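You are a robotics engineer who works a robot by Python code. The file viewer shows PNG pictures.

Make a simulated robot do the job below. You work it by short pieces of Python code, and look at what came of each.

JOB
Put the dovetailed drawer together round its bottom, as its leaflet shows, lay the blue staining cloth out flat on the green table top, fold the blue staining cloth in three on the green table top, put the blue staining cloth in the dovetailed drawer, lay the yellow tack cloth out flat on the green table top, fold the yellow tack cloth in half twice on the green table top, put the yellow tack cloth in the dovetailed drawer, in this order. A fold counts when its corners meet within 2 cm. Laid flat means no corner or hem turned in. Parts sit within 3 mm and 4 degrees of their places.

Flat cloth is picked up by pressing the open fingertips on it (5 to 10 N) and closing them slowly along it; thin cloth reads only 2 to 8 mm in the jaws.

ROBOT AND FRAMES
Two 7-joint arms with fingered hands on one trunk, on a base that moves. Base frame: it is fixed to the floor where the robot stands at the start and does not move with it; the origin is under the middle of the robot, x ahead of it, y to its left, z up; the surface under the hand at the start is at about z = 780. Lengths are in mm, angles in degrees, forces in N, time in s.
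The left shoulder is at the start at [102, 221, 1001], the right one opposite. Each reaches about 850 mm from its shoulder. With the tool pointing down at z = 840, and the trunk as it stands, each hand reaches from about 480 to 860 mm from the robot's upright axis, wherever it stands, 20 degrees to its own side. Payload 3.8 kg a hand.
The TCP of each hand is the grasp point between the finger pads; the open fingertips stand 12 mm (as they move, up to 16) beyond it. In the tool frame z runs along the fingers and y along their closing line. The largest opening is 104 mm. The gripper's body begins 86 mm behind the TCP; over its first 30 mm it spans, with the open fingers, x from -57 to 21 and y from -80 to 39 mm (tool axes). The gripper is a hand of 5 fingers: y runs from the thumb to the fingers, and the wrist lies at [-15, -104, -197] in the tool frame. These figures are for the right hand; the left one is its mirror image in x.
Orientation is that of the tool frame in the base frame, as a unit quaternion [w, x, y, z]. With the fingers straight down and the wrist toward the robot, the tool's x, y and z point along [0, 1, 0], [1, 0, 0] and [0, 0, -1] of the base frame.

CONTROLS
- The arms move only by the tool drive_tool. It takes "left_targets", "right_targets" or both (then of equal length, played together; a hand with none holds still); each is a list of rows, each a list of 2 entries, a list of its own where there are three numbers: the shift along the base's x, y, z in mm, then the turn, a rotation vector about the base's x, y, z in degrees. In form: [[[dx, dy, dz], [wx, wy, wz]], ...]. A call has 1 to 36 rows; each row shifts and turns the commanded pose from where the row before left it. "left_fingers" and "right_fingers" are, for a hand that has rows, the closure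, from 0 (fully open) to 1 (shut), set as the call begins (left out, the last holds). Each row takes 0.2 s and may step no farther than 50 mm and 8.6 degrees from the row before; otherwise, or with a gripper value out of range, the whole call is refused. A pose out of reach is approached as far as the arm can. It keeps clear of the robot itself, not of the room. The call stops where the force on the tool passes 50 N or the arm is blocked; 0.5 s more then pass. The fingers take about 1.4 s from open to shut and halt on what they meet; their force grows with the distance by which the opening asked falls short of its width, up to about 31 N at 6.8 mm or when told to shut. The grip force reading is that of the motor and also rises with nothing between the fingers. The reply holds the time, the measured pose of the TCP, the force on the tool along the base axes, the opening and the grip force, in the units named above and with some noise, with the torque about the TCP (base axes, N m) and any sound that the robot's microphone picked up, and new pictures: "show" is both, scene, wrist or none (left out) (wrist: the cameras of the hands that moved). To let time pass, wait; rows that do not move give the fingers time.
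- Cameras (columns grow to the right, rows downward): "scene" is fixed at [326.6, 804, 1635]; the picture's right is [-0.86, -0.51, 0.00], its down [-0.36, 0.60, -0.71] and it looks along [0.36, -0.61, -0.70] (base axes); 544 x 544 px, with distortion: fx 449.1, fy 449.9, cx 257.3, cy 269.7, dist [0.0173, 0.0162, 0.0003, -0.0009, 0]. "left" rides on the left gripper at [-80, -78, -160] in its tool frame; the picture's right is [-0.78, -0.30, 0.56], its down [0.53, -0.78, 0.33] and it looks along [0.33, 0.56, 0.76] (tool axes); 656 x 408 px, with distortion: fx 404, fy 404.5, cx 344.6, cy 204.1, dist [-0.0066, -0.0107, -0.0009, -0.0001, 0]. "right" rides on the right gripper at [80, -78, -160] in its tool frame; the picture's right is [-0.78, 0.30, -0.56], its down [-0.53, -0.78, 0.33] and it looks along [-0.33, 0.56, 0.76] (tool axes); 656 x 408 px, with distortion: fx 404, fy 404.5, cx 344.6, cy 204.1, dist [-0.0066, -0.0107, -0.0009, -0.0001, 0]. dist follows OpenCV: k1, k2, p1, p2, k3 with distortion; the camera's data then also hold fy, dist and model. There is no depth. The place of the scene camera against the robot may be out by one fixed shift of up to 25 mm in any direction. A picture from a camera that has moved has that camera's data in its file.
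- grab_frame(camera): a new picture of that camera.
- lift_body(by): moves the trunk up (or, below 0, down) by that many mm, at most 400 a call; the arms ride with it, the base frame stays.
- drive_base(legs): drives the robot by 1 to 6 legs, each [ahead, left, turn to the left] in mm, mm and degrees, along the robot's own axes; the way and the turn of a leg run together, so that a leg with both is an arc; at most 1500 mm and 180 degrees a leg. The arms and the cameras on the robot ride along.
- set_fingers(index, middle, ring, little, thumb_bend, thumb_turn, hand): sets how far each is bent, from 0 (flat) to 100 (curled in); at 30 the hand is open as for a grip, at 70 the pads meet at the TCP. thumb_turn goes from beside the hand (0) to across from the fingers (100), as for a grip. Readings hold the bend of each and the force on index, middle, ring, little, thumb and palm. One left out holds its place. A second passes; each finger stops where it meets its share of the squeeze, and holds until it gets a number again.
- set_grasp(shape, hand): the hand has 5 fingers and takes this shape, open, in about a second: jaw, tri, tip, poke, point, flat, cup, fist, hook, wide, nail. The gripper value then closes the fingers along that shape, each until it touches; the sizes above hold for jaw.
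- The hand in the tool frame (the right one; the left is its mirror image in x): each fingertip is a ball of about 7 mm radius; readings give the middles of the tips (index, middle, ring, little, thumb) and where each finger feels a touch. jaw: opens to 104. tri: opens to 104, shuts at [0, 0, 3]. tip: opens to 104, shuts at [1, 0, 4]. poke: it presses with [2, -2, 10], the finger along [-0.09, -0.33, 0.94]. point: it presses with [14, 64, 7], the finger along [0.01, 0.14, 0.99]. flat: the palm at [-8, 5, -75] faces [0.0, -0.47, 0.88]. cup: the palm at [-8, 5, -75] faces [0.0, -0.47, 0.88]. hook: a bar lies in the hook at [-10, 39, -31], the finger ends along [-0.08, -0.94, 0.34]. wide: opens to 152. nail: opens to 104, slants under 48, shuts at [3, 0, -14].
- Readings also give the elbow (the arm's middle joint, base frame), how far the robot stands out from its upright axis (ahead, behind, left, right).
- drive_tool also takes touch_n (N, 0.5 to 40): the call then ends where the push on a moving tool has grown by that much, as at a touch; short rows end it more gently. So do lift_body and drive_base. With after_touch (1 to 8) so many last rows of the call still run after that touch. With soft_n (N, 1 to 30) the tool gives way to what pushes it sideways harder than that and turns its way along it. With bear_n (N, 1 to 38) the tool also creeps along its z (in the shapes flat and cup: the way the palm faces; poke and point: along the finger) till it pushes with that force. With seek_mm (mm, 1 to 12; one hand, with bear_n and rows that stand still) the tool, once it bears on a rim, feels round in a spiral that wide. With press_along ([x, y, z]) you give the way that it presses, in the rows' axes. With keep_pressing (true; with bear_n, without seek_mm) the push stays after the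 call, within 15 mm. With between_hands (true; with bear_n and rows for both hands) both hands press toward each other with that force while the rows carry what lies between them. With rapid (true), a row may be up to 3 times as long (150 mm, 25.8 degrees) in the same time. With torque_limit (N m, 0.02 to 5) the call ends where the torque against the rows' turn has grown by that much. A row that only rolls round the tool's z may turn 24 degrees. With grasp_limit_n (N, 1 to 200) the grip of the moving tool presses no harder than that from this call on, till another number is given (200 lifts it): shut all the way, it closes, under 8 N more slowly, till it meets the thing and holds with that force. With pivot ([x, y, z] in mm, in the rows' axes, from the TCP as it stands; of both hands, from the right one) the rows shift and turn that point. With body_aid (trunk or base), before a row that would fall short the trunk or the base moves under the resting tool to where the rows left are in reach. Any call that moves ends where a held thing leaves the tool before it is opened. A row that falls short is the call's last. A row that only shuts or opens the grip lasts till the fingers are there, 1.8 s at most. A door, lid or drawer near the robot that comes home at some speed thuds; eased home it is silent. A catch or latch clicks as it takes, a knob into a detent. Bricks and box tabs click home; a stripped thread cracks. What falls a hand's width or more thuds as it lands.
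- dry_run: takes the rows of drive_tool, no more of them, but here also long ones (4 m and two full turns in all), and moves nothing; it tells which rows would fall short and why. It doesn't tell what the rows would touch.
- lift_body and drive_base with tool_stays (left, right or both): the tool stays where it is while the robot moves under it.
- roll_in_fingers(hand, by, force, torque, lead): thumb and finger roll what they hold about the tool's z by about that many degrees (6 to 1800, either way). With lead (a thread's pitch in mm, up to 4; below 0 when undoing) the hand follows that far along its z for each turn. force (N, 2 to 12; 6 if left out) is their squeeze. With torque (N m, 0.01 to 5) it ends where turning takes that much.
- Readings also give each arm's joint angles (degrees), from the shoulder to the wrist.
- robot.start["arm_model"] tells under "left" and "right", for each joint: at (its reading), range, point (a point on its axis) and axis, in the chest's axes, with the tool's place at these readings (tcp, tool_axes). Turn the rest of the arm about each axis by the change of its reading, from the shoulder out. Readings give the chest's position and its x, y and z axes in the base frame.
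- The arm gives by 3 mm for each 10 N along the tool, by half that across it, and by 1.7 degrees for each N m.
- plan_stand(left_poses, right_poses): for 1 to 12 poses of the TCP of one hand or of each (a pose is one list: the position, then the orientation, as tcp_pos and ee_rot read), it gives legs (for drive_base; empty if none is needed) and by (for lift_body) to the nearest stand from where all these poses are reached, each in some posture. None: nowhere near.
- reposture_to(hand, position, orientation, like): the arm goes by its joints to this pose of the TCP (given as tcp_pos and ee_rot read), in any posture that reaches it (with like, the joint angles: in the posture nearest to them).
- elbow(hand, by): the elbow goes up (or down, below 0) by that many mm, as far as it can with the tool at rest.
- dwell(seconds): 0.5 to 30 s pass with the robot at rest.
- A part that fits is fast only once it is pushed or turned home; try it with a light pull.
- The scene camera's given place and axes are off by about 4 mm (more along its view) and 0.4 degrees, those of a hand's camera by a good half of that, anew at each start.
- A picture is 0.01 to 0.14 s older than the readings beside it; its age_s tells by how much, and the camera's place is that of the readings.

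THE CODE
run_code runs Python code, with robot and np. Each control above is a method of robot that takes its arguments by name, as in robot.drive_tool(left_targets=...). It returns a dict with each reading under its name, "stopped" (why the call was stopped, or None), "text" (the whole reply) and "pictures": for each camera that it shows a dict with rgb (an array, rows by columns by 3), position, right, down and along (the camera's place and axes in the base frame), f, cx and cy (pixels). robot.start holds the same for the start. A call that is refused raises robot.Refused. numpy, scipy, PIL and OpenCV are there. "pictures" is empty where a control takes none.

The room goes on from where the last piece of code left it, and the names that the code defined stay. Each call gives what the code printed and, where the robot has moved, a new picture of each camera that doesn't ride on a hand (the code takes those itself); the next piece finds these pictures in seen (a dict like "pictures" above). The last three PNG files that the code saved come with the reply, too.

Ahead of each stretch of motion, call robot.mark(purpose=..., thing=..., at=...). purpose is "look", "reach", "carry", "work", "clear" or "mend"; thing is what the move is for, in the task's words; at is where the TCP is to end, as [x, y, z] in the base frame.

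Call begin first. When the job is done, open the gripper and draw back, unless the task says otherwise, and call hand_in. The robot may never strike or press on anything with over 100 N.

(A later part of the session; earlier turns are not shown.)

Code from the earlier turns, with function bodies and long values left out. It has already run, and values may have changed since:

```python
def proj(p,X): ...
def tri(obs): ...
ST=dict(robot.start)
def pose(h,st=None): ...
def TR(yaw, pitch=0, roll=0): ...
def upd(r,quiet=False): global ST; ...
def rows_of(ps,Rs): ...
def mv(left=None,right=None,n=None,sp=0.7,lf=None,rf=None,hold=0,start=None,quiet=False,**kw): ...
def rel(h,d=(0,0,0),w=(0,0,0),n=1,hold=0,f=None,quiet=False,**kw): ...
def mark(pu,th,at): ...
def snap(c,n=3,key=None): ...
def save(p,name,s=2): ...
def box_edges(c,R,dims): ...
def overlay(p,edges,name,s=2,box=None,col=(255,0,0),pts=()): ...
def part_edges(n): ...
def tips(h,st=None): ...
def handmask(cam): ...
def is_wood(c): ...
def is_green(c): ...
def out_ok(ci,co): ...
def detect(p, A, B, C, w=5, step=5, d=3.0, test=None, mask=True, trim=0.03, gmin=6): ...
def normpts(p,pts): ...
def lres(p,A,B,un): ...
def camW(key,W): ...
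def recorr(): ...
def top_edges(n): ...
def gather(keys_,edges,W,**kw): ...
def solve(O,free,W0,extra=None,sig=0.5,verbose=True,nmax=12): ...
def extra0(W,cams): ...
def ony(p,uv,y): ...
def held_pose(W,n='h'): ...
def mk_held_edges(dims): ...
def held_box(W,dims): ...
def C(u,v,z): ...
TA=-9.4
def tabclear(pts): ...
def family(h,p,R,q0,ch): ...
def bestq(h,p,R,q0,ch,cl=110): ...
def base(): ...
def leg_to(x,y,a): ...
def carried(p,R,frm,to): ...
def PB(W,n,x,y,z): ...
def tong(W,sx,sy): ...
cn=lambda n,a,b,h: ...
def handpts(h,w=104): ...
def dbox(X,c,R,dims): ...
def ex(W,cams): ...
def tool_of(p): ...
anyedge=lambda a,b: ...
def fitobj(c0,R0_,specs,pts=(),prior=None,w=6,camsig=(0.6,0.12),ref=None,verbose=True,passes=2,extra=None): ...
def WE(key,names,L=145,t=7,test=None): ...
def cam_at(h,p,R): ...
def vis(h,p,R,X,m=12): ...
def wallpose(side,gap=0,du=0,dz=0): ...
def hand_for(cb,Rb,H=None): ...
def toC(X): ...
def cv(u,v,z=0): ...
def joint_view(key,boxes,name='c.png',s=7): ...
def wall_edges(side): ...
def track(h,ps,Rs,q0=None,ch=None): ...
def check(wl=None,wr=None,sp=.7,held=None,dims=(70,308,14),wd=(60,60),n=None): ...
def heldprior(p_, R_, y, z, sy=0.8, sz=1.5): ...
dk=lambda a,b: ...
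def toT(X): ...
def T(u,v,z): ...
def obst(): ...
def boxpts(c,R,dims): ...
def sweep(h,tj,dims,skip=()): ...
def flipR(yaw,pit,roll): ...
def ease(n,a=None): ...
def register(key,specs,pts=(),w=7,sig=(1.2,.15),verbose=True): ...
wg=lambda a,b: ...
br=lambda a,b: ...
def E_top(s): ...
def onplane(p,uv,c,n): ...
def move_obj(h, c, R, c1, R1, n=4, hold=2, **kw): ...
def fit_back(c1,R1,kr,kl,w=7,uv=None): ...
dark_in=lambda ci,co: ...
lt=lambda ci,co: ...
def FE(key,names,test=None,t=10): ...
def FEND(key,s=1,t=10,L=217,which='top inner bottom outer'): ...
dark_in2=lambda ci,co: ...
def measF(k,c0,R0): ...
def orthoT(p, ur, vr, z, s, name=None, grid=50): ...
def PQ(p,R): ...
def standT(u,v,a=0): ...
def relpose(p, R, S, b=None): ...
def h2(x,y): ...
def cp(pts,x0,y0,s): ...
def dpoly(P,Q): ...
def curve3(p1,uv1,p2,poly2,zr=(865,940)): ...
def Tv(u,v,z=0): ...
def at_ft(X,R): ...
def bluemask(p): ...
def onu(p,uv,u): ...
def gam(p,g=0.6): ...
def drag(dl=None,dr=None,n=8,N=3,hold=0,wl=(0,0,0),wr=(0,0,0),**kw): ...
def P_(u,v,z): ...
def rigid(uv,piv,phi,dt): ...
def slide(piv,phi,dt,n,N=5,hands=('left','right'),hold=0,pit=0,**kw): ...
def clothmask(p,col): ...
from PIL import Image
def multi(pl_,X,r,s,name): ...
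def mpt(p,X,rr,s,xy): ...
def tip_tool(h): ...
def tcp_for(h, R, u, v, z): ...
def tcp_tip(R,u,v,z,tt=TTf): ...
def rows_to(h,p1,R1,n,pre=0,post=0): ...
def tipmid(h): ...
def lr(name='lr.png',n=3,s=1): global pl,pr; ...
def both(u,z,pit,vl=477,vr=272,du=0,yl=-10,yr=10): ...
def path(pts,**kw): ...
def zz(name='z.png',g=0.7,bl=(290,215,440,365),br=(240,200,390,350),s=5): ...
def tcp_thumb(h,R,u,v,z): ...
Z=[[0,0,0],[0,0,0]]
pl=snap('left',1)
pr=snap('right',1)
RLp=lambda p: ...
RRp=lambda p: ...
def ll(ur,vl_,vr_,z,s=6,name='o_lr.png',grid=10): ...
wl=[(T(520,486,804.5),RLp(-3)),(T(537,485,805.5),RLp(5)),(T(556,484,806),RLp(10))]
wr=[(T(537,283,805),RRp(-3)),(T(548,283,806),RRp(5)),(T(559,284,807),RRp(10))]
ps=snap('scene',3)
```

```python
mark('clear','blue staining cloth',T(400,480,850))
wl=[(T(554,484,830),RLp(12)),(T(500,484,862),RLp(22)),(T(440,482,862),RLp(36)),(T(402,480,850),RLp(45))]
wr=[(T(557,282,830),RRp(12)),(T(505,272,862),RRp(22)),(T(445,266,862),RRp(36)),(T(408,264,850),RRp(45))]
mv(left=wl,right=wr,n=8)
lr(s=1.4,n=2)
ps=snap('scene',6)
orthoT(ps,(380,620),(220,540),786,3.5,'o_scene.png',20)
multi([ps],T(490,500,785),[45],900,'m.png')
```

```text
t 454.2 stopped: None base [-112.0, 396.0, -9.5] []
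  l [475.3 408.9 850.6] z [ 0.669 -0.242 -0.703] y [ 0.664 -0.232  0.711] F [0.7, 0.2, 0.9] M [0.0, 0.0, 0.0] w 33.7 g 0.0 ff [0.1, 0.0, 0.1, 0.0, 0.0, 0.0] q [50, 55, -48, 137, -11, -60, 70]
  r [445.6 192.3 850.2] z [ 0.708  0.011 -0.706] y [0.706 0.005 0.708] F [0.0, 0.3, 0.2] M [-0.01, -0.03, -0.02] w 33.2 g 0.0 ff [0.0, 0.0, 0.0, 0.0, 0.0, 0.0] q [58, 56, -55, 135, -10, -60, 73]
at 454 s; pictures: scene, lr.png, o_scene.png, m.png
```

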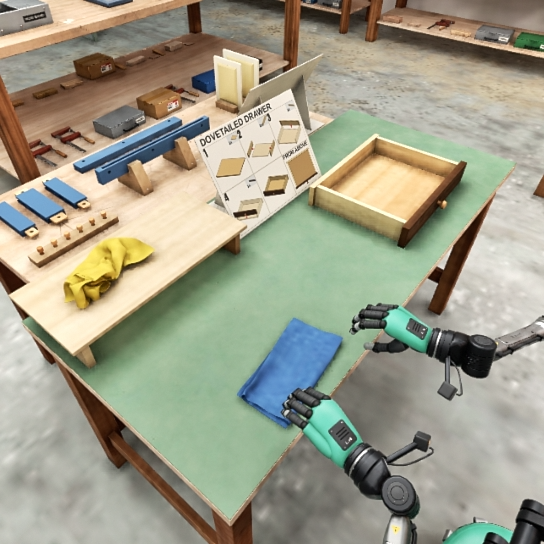

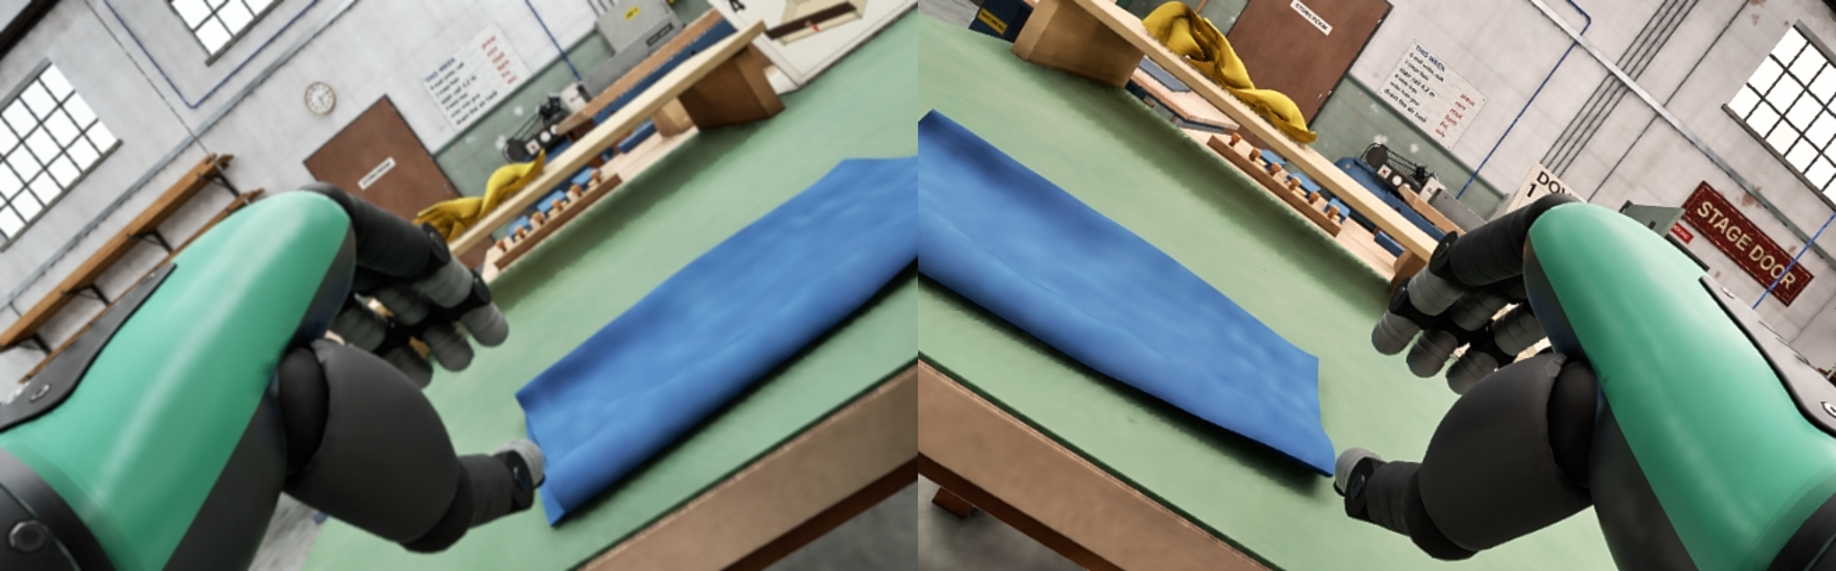

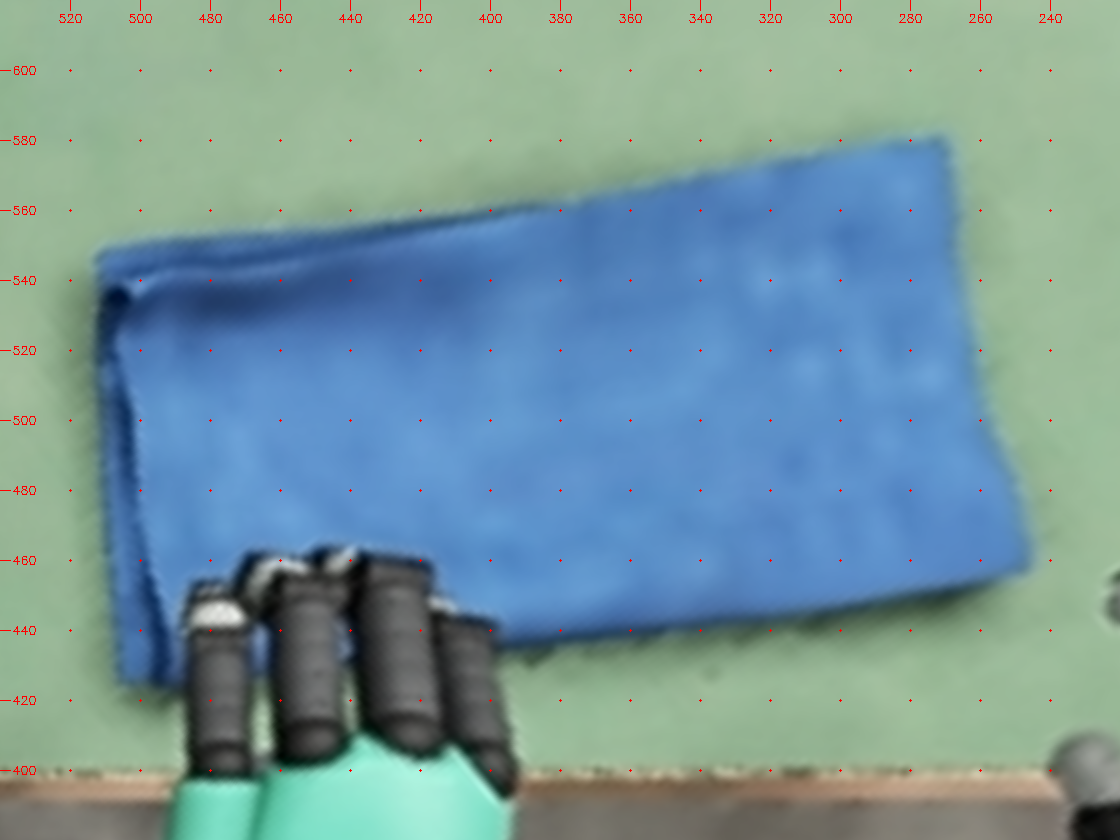

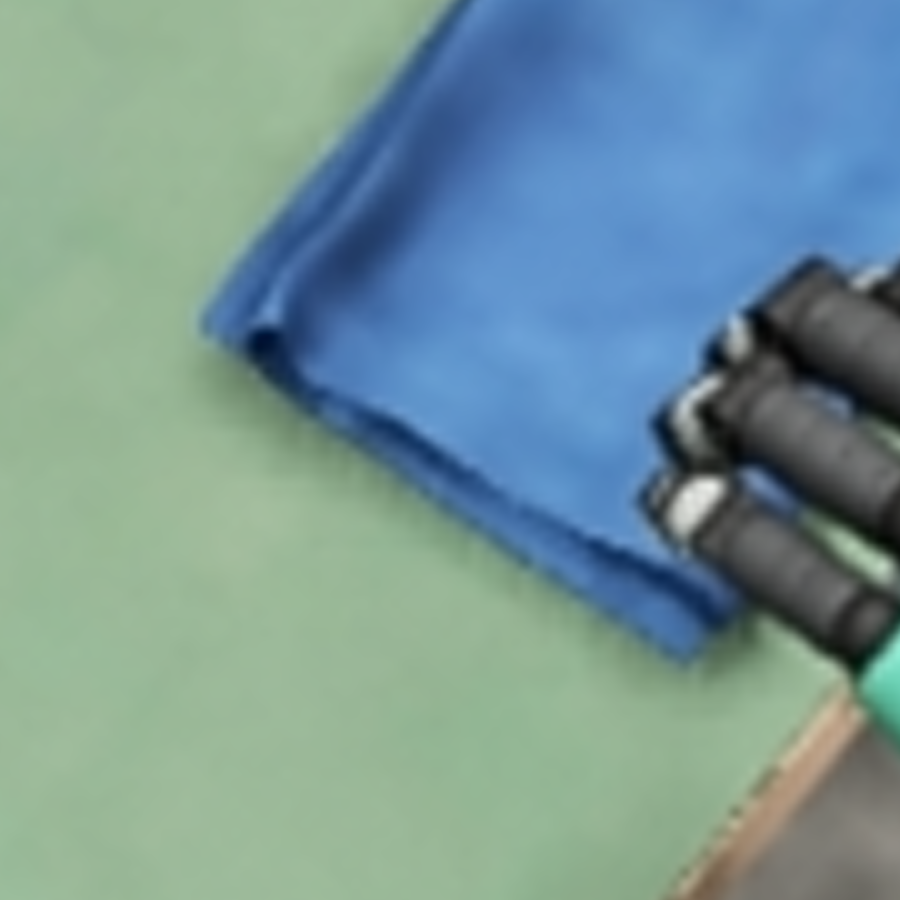

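```python
def sp_(u,v,z=786): return np.ravel(proj(ps,T(u,v,z)))
L=lambda x,y:(x/1.4,y/1.4); Rr=lambda x,y:((x-918)/1.4,y/1.4)
def t3(o):
    q=tri(o); q0=q[0] if isinstance(q,tuple) else q
    return toT(q0)[0].round(1), [np.round(np.ravel(proj(p,q0))-np.array(uv),1).tolist() for p,uv in o]
print('left flap',t3([(pl,L(517,395)),(pr,Rr(934,110)),(ps,sp_(538,502))]))
print('right far',t3([(pl,L(840,160)),(pr,Rr(1317,357)),(ps,sp_(581,269))]))
print('right near',t3([(pr,Rr(1333,475)),(ps,sp_(457,246))]))
print('D',t3([(pl,L(553,525)),(ps,sp_(425,506))]))
```

```text
left flap (array([533.8, 506. , 797.4]), [[0.1, 1.6], [0.7, -0.7], [0.1, -0.4]])
right far (array([580.3, 270.2, 787.9]), [[2.4, 2.0], [1.0, -2.4], [-0.0, -0.1]])
right near (array([456.3, 247.7, 788. ]), [[0.4, -0.0], [-0.0, 0.1]])
D (array([427.4, 502.4, 781.2]), [[-0.9, 3.1], [0.0, -0.9]])
at 454 s; pictures: none, as the robot has not moved
```

```python
mark('work','blue staining cloth',T(494,484,796))
wl=[(T(450,484,856),RLp(25)),(T(488,485,828),RLp(5)),(T(495,485,800),RLp(-0.5))]
wr=[(T(470,275,856),RRp(25)),(T(513,287,828),RRp(5)),(T(520,290,800),RRp(0.5))]
mv(left=wl,right=wr,n=8,lf=0.42,rf=0.42,grasp_limit_n=20)
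drag((0,0),(0,0),n=4,N=6)
print(toT(tips('left')).round(1)[[0,1,2,4]]); print(toT(tips('right')).round(1)[[0,1,2,4]])
lr(s=1.4,n=1)
ps=snap('scene',3)
orthoT(ps,(380,620),(220,540),786,3.5,'o_scene.png',20)
```

```text
t 456.2 stopped: None base [-112.1, 396.0, -9.5] []
  l [567.2 395.9 800.5] z [-0.009  0.009 -1.   ] y [ 0.941 -0.339 -0.011] F [-0.1, -0.3, 1.9] M [0.02, -0.06, 0.02] w 57.9 g 0.1 ff [0.1, 0.1, 0.0, 0.0, 0.1, 0.0] q [81, 32, -52, 92, 44, -82, 35]
  r [561.3 202.9 802.6] z [ 0.009 -0.003 -1.   ] y [1.    0.017 0.008] F [0.3, 0.5, 0.1] M [0.0, 0.0, -0.02] w 60.6 g 0.1 ff [0.0, 0.0, 0.0, 0.0, 0.0, 0.1] q [87, 26, -58, 83, 44, -78, 36]
t 457.5 stopped: None base [-112.0, 396.0, -9.5] []
  l [568.3 396.8 794.8] z [-0.007  0.007 -1.   ] y [ 0.942 -0.336 -0.009] F [-0.3, 0.1, 1.1] M [0.01, -0.07, -0.03] w 60.3 g 0.0 ff [0.1, 0.1, 0.0, 0.1, 0.0, 0.1] q [80, 32, -52, 92, 43, -81, 35]
  r [560.9 201.7 794.2] z [ 0.013 -0.004 -1.   ] y [1.    0.014 0.013] F [0.2, 0.9, 3.3] M [-0.02, 0.07, -0.03] w 60.6 g 0.0 ff [0.0, 0.0, 0.0, 0.0, 0.0, 0.0] q [86, 26, -58, 84, 44, -77, 36]
[[531.1 471.8 790.5]
 [534.6 488.9 790.3]
 [537.3 503.8 794.7]
 [458.7 491.2 792.2]]
[[555.7 302.8 789.9]
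 [558.9 286.7 790.8]
 [560.5 270.8 795.5]
 [483.  284.4 790.8]]
at 457 s; pictures: scene, lr.png, o_scene.png
```

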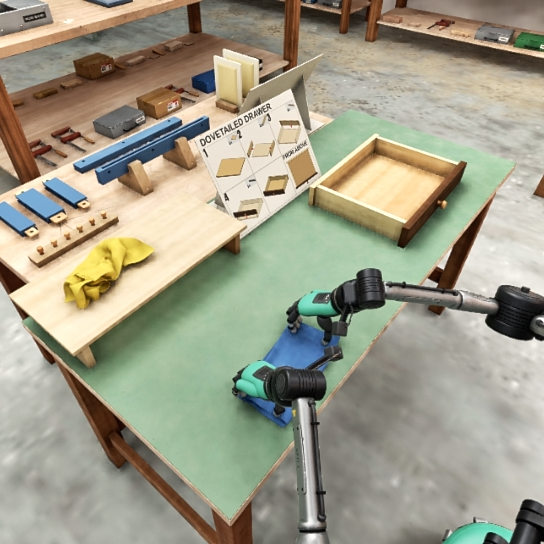

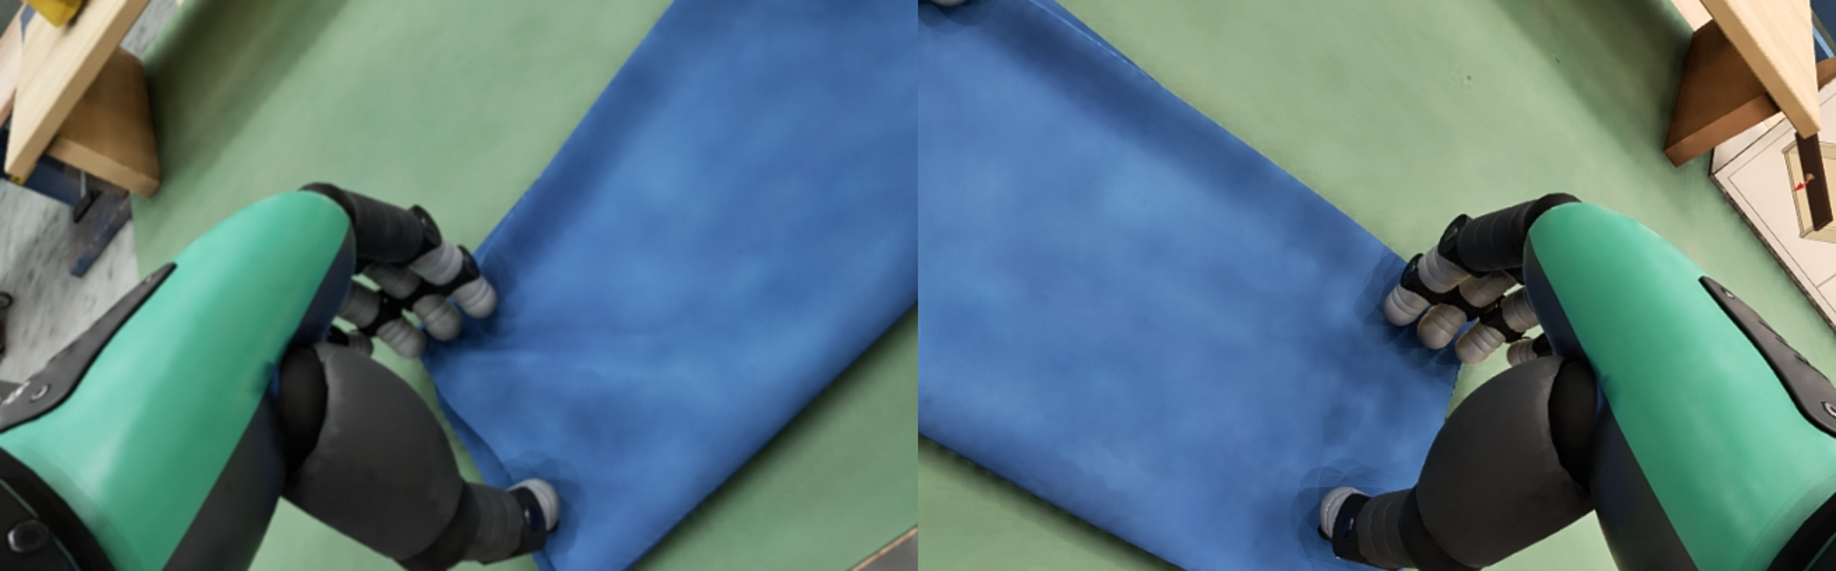

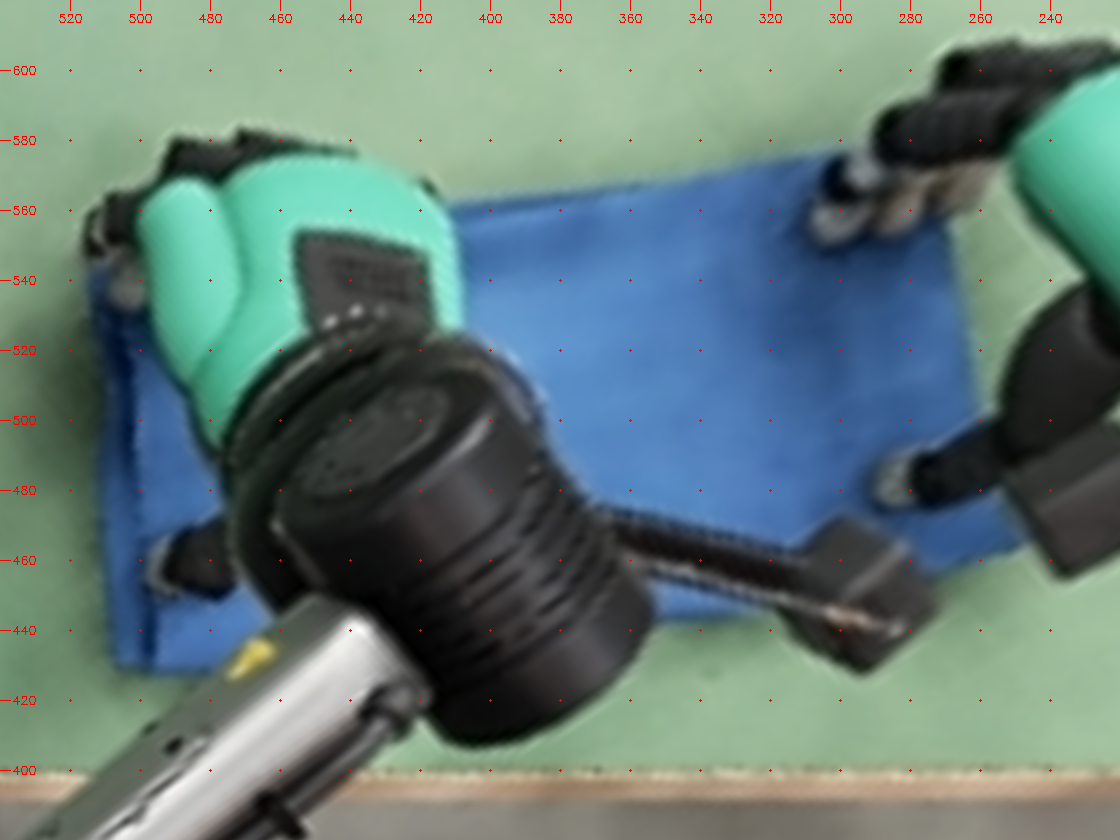

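```python
def slide(piv,phi,dt,n,N=5,hands=('left','right'),hold=0,pre=0,**kw):
    e=ease(n); a={}
    for h in hands:
        p0=toT(pose(h)[0])[0][:2]
        P=[rigid(p0,np.array(piv,float),phi*k,np.array(dt,float)*k) for k in e]
        a[h+'_targets']=[Z]*pre+[[Tv(*(P[i+1]-P[i])).tolist(),[0,0,float(phi*(e[i+1]-e[i]))]] for i in range(n)]+[Z]*hold
    r=robot.drive_tool(bear_n=N,press_along=[0,0,-1],**a,**kw); upd(r); return r
slide((427,497),-7.5,(-21,0),5,N=6,pre=2)
mark('clear','blue staining cloth',T(400,480,850))
pL=toT(pose('left')[0])[0]; pR=toT(pose('right')[0])[0]
wl=[(T(pL[0],pL[1],820),TR(TA-16,1)),(T(450,478,850),TR(TA-12,22)),(T(408,478,846),RLp(45))]
wr=[(T(pR[0],pR[1],820),TR(TA+4,1)),(T(450,274,850),TR(TA+8,22)),(T(408,270,846),RRp(45))]
mv(left=wl,right=wr,n=8)
lr(s=1.4,n=2)
ps=snap('scene',6)
orthoT(ps,(380,620),(220,540),786,3.5,'o_scene.png',20)
multi([ps],T(470,490,785),[45],900,'m.png')
```

```text
t 459.4 stopped: None base [-112.0, 396.0, -9.5] []
  l [544.8 391.8 795.3] z [-0.002  0.008 -1.   ] y [ 0.892 -0.451 -0.006] F [1.0, -0.2, 5.7] M [-0.02, -0.22, -0.05] w 59.8 g 0.0 ff [0.0, 0.1, 0.0, 0.0, 0.0, 0.1] q [78, 34, -51, 97, 47, -80, 30]
  r [512.1 199.7 794.1] z [ 0.011 -0.001 -1.   ] y [ 0.993 -0.12   0.011] F [2.2, -0.7, 6.7] M [0.01, 0.04, -0.03] w 60.0 g 0.0 ff [0.1, 0.0, 0.0, 0.1, 0.1, 0.1] q [82, 32, -57, 98, 39, -85, 49]
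t 461.5 stopped: None base [-112.0, 396.0, -9.5] []
  l [480.1 406.1 843. ] z [ 0.66  -0.237 -0.713] y [ 0.671 -0.24   0.701] F [0.8, -0.7, 0.3] M [0.02, -0.05, 0.02] w 59.9 g 0.0 ff [0.1, 0.1, 0.1, 0.1, 0.0, 0.1] q [49, 54, -48, 136, -11, -59, 68]
  r [446.3 200.1 843.2] z [ 0.703  0.006 -0.712] y [0.711 0.01  0.703] F [0.7, 0.0, 0.1] M [-0.07, 0.01, -0.01] w 60.0 g 0.0 ff [0.0, 0.0, 0.0, 0.0, 0.0, 0.0] q [58, 55, -57, 135, -12, -61, 73]
at 461 s; pictures: scene, lr.png, o_scene.png, m.png
```

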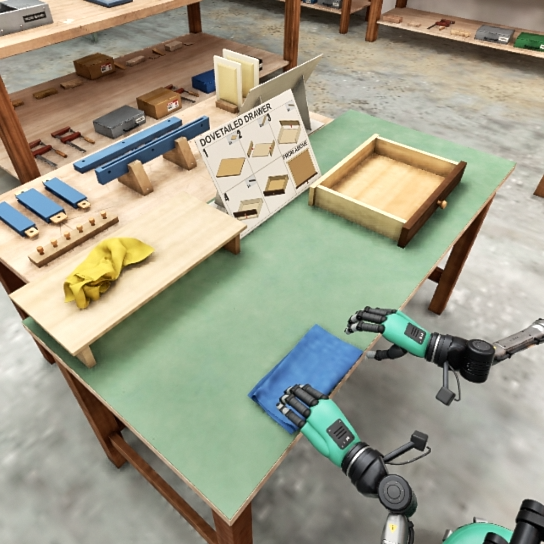

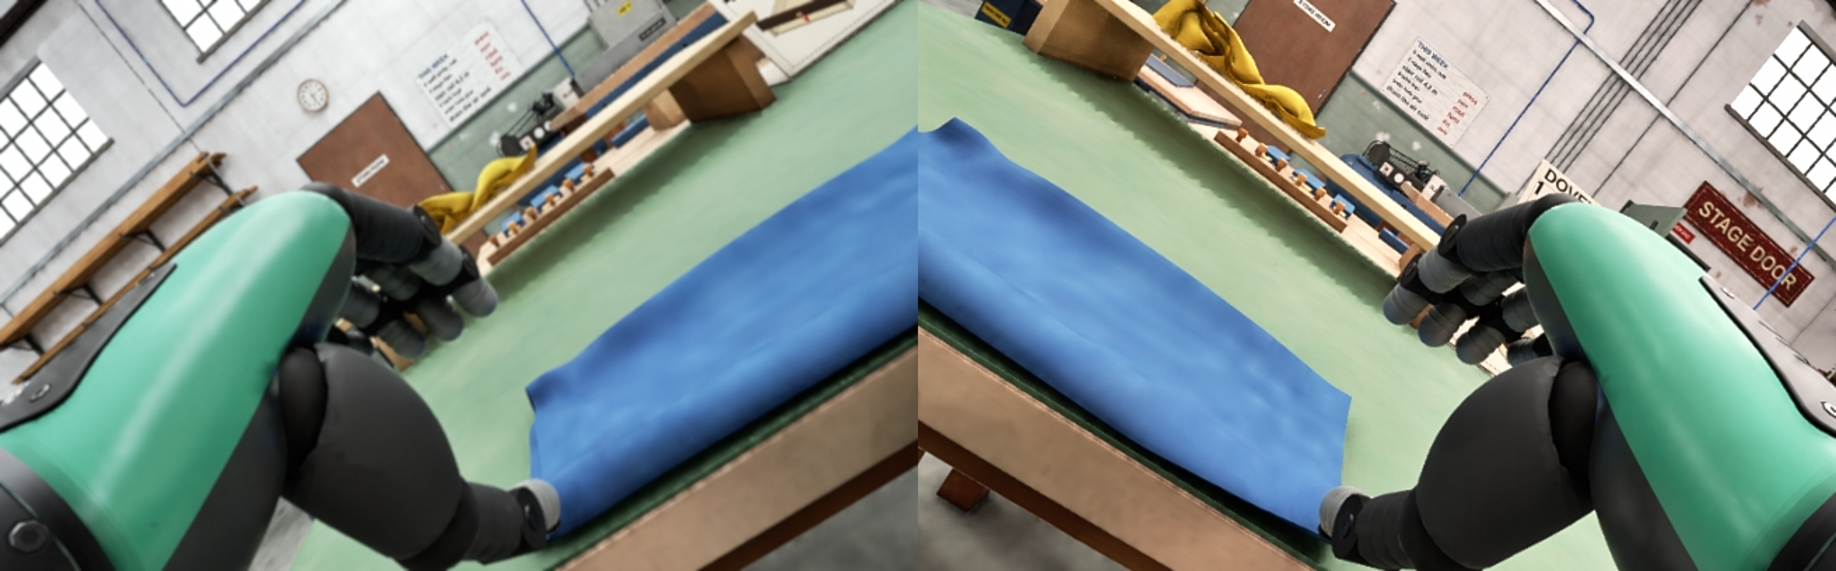

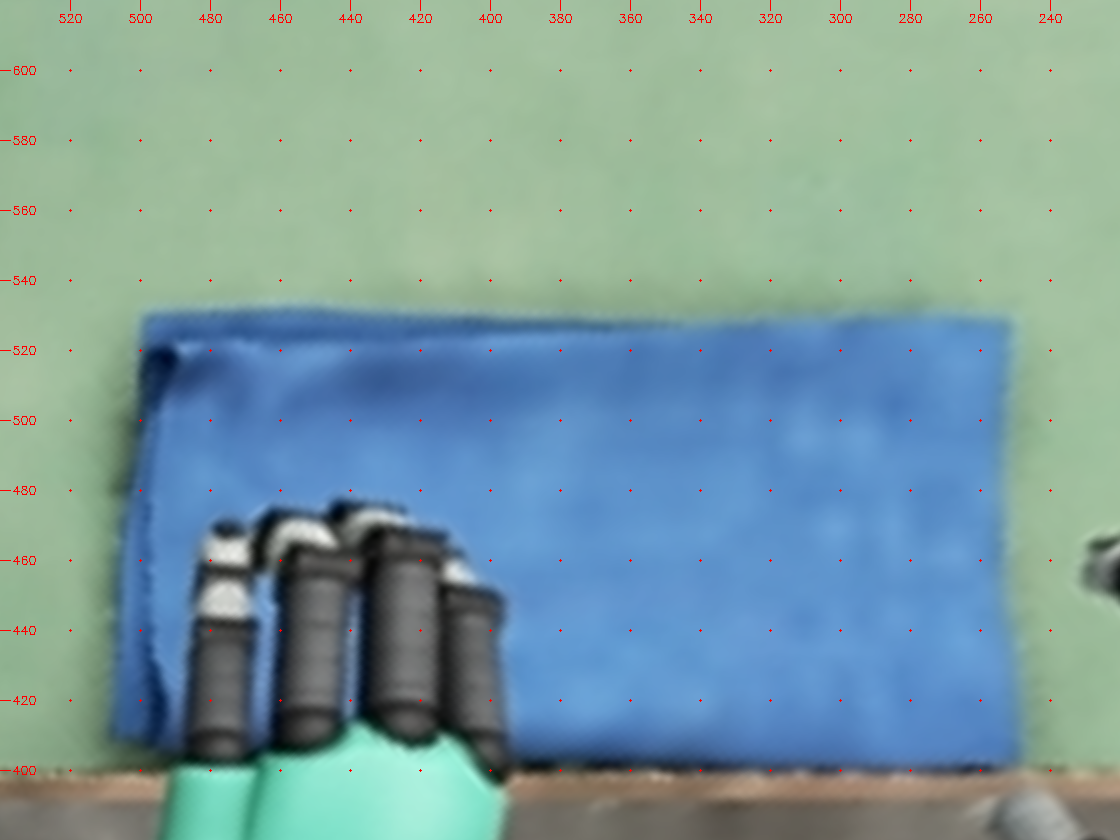

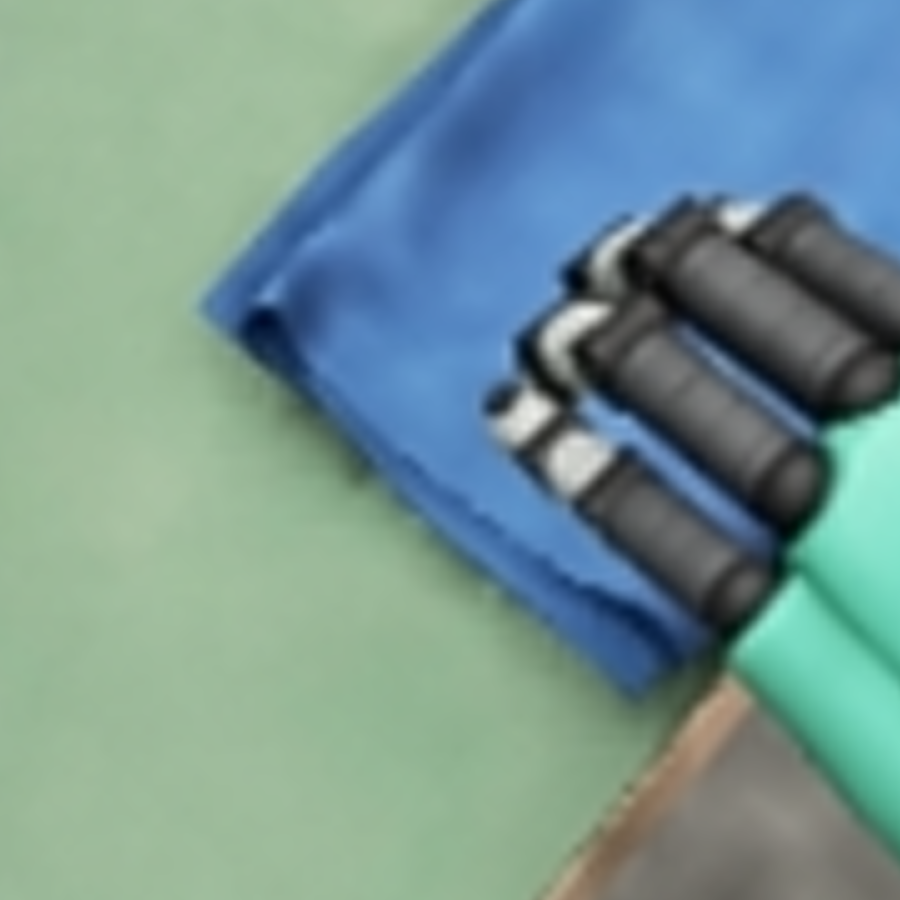

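```python
ps=snap('scene',16); pl=snap('left',6); pr=snap('right',6)
X=T(520,495,790)
multi([ps,pl,pr],X,[14,30,30],560,'mA.png')
X2=T(410,500,785)
multi([ps,pl],X2,[14,40],560,'mD.png')
print('top hinge',t3([(pl,L(527,388)),(pr,Rr(955,118)),(ps,sp_(521,490))]))
```

```text
top hinge (array([517.6, 493.1, 796.8]), [[-0.5, 2.7], [0.9, -0.5], [0.2, -0.8]])
at 461 s; pictures: mA.png, mD.png
```

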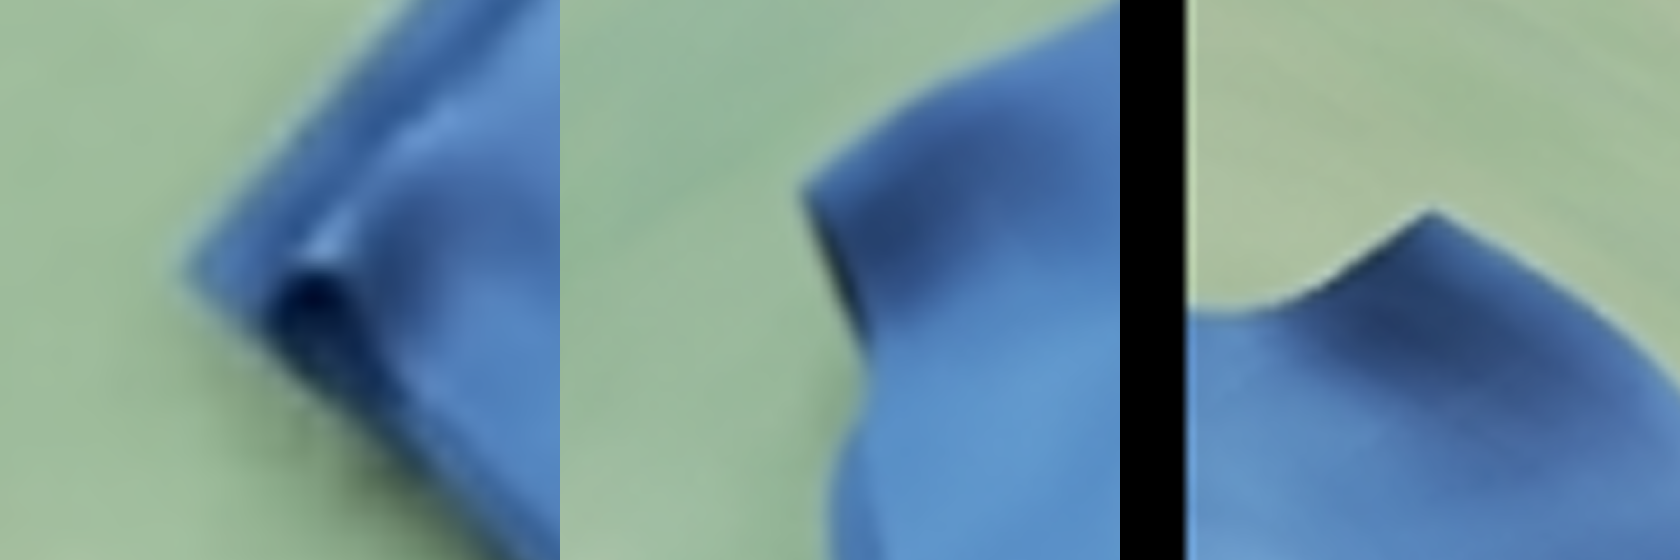

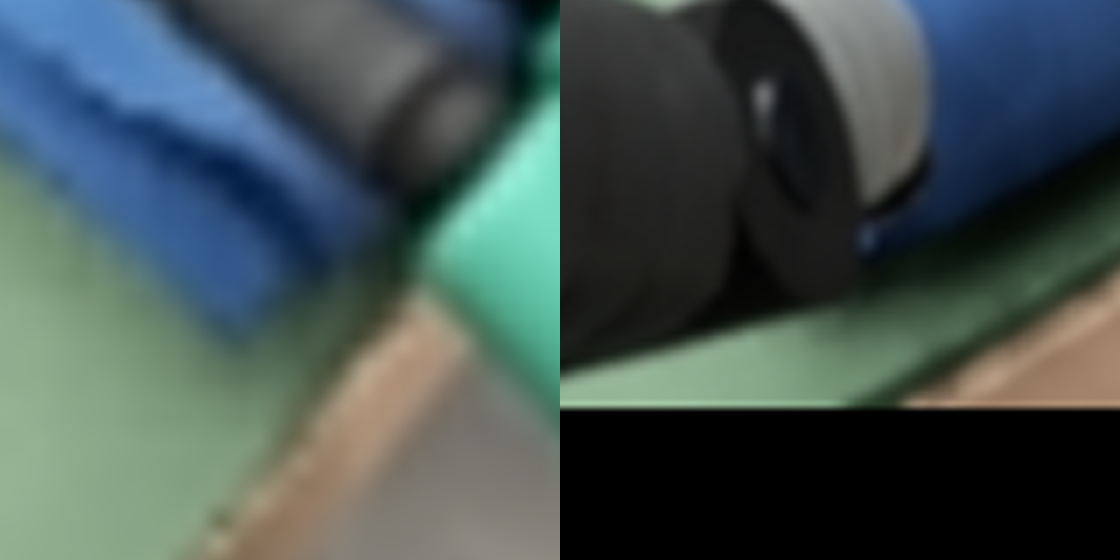

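```python
mark('work','blue staining cloth',T(473,481,795))
Ra=TR(TA-2,4)
mv(left=[(T(440,480,842),TR(TA-6,24)),(T(461,481,820),TR(TA-3,7)),(T(462,481,798),Ra)],n=7,lf=0.33)
drag((0,0),None,n=3,N=3)
print(toT(tips('left')).round(1)[[0,1,2,4]])
pl=snap('left',2); save(pl,'l.png',2)
```

```text
t 463.4 stopped: None base [-112.1, 396.0, -9.5] []
  l [534.2 397.8 798.9] z [ 0.069 -0.011 -0.998] y [ 0.979 -0.193  0.069] F [0.3, -0.9, 2.3] M [0.01, 0.14, -0.01] w 67.8 g 0.1 ff [0.0, 0.0, 0.0, 0.1, 0.0, 0.0] q [73, 33, -48, 105, 32, -88, 47]
t 464.5 stopped: None base [-112.0, 396.0, -9.5] []
  l [534.3 398.  799.2] z [ 0.067 -0.009 -0.998] y [ 0.979 -0.193  0.068] F [-0.7, 0.4, 3.4] M [0.06, 0.19, 0.0] w 71.6 g 0.1 ff [0.0, 0.0, 0.1, 0.1, 0.1, 0.1] q [73, 33, -48, 105, 32, -88, 47]
[[504.1 472.7 797.8]
 [504.1 490.2 797.7]
 [505.1 505.9 800.8]
 [420.  481.3 792.1]]
at 464 s; pictures: scene, l.png
```

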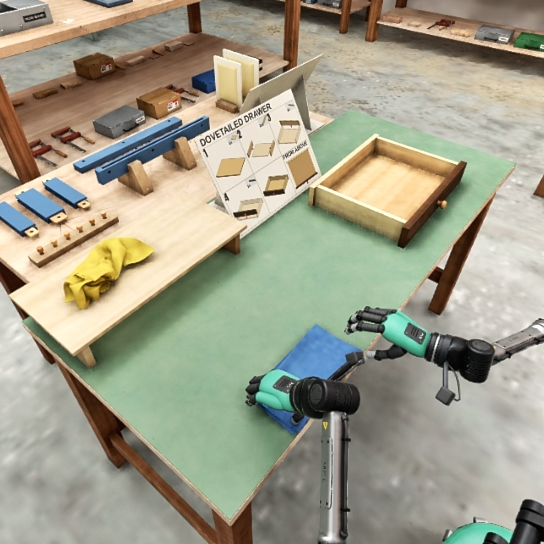

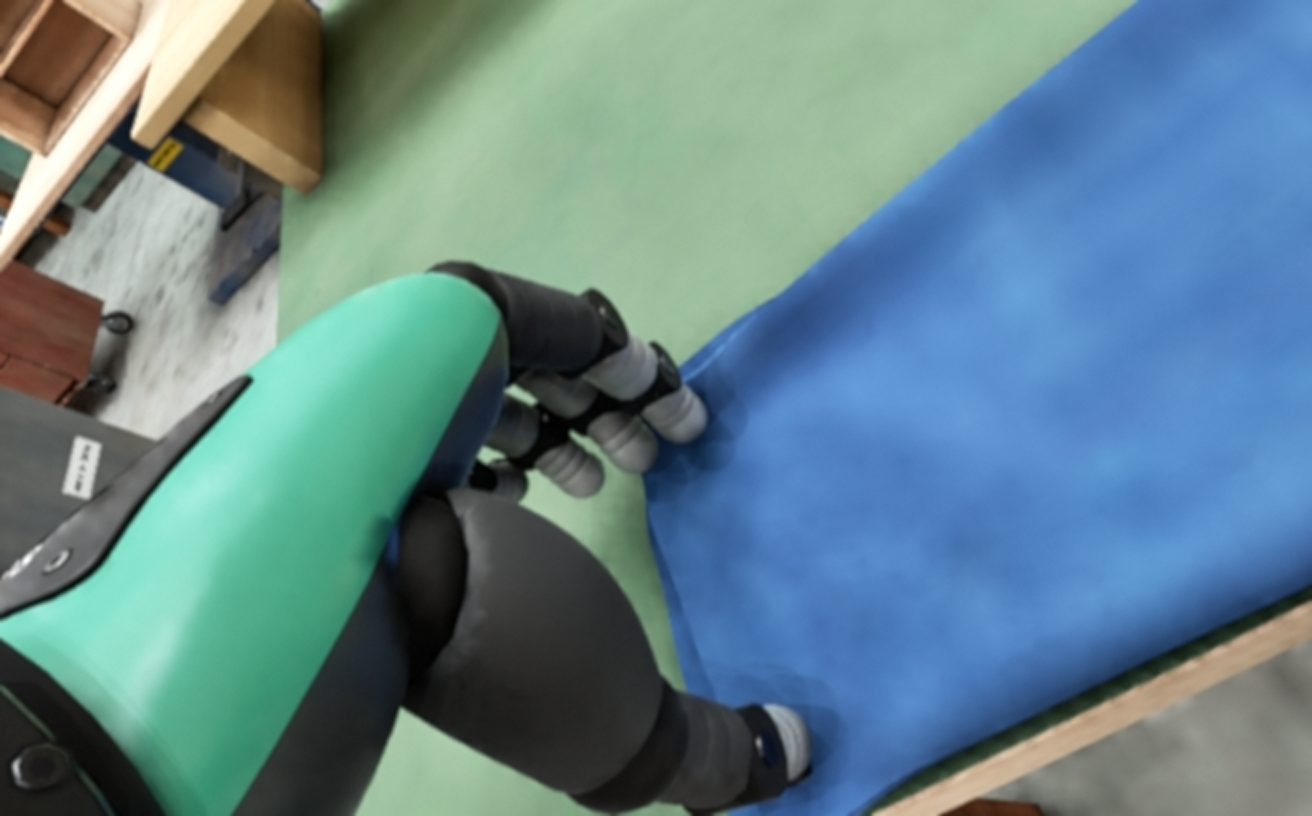

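```python
x=pose('left')[1][:,0]
rows=[[Tv(4.5,0,0).tolist(),[0,0,0]]]*2+[[Tv(0.3,0,-1.5).tolist(),(1.7*x).tolist()]]*3+[Z]*3
r=robot.drive_tool(left_targets=rows,left_fingers=0.14,bear_n=5,press_along=[0,0,-1]); upd(r)
print(toT(tips('left')).round(1)[[0,1,2,4]])
pl=snap('left',2); save(pl,'l.png',2)
ps=snap('scene',6)
orthoT(ps,(380,620),(220,540),786,3.5,'o_scene.png',20)
```

```text
t 466.6 stopped: None base [-112.0, 396.0, -9.5] []
  l [542.4 395.8 794.1] z [-0.022  0.008 -1.   ] y [ 0.98  -0.196 -0.023] F [0.1, -0.1, 3.1] M [-0.02, 0.04, 0.01] w 83.0 g 1.1 ff [0.0, 0.0, 0.0, 0.1, 0.0, 0.0] q [76, 30, -48, 98, 36, -90, 44]
  r [446.6 199.7 843. ] z [ 0.703  0.006 -0.712] y [0.711 0.01  0.703] F [0.0, -0.3, 0.3] M [-0.01, 0.02, -0.01] w 60.0 g 0.1 ff [0.0, 0.1, 0.1, 0.1, 0.0, 0.1] q [58, 55, -57, 135, -11, -61, 73]
[[517.4 472.4 789.5]
 [517.7 488.4 788.6]
 [513.5 504.8 792.3]
 [420.9 481.7 792.1]]
at 467 s; pictures: scene, l.png, o_scene.png
```

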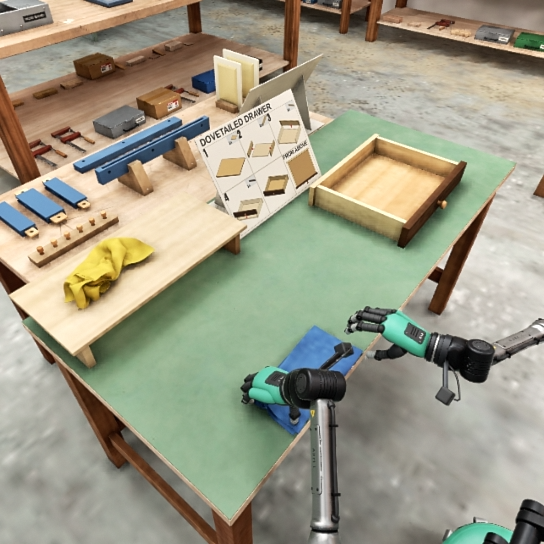

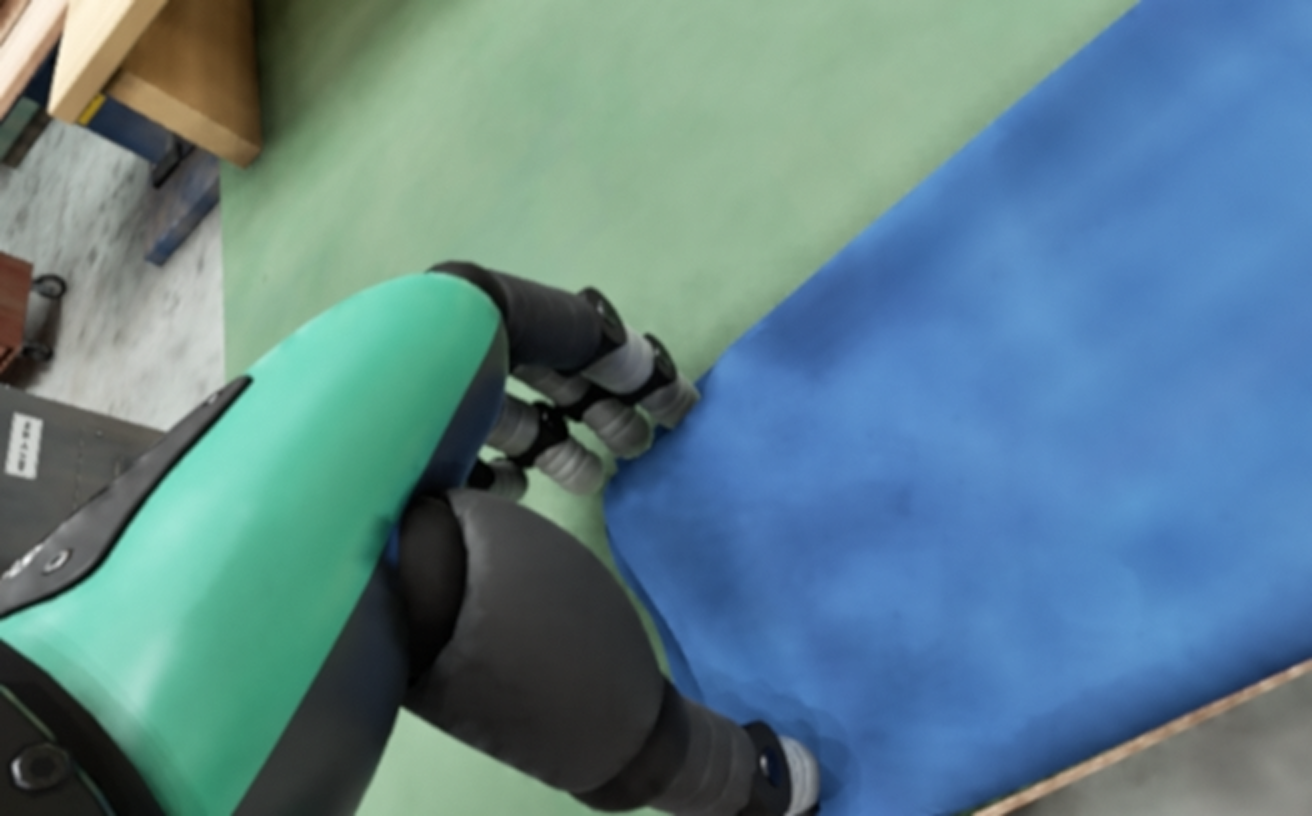

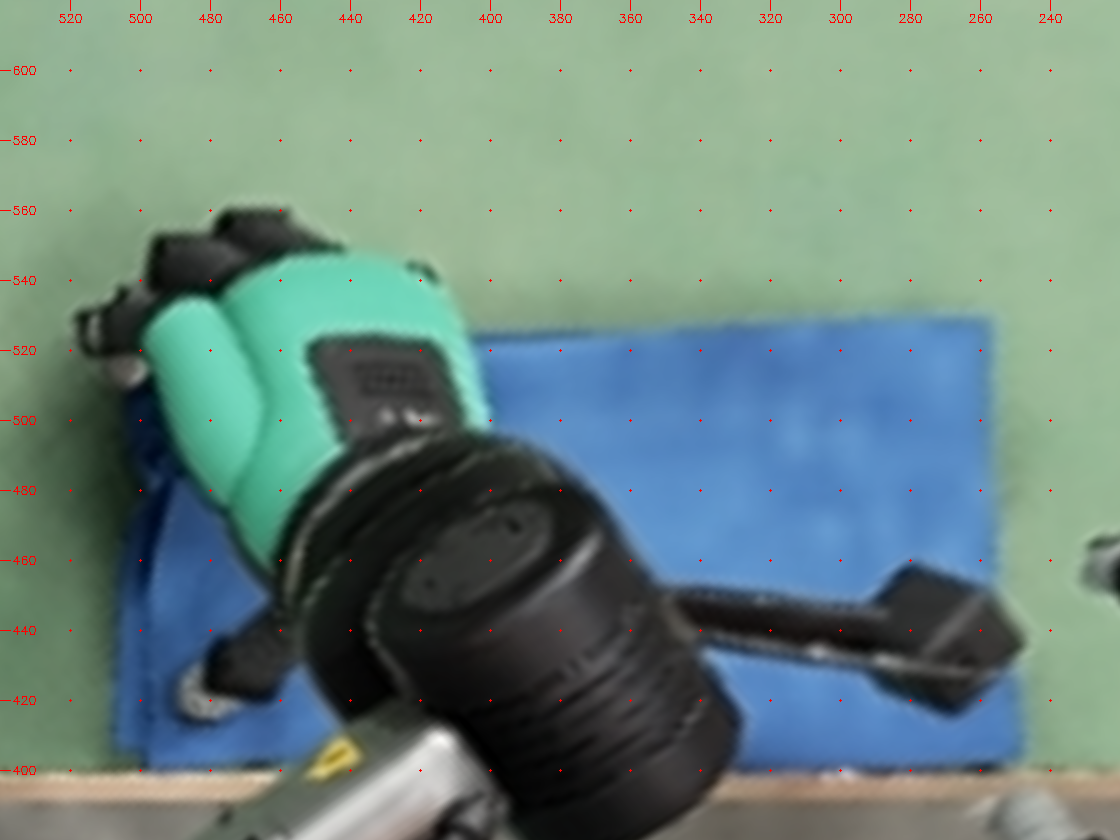

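```python
rows=[[Tv(2.7,0,0).tolist(),[0,0,0]]]*2+[Z]*1
r=robot.drive_tool(left_targets=rows,left_fingers=0.07,bear_n=4,press_along=[0,0,-1]); upd(r)
print(toT(tips('left')).round(1)[[0,1,2,4]])
pl=snap('left',2); save(pl,'l.png',2)
mark('clear','blue staining cloth',T(405,478,846))
p0=toT(pose('left')[0])[0]
mv(left=[(T(p0[0],p0[1],818),TR(TA-2,0))],n=2,quiet=True); print(ST['stopped'])
mv(left=[(T(450,478,852),TR(TA-7,22)),(T(408,476,850),RLp(45))],n=6,lf=0.5)
lr(s=1.4,n=2)
ps=snap('scene',8)
orthoT(ps,(380,620),(220,540),786,3.5,'o_scene.png',20)
```

```text
t 467.7 stopped: None base [-112.0, 396.0, -9.5] []
  l [549.9 395.9 792.8] z [-0.019  0.008 -1.   ] y [ 0.98  -0.196 -0.02 ] F [0.5, 0.1, 1.1] M [0.02, 0.02, -0.02] w 95.0 g 0.0 ff [0.0, 0.1, 0.0, 0.0, 0.0, 0.0] q [76, 29, -48, 97, 36, -89, 43]
  r [446.7 199.7 842.9] z [ 0.703  0.006 -0.712] y [0.711 0.01  0.703] F [1.0, 0.1, -0.3] M [0.01, 0.02, -0.03] w 60.0 g 0.2 ff [0.1, 0.0, 0.0, 0.1, 0.0, 0.0] q [58, 55, -57, 135, -11, -61, 73]
[[534.3 472.7 787.6]
 [535.2 490.  788. ]
 [534.6 506.7 791.4]
 [420.6 482.7 791.7]]
None
t 470.4 stopped: None base [-112.0, 396.0, -9.5] []
  l [478.4 401.9 849.3] z [ 0.666 -0.239 -0.706] y [ 0.664 -0.242  0.708] F [-0.2, -0.1, -0.4] M [-0.01, -0.02, -0.04] w 51.2 g 0.0 ff [0.0, 0.0, 0.1, 0.1, 0.0, 0.0] q [48, 52, -46, 136, -11, -60, 66]
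at 470 s; pictures: scene, l.png, lr.png, o_scene.png
```

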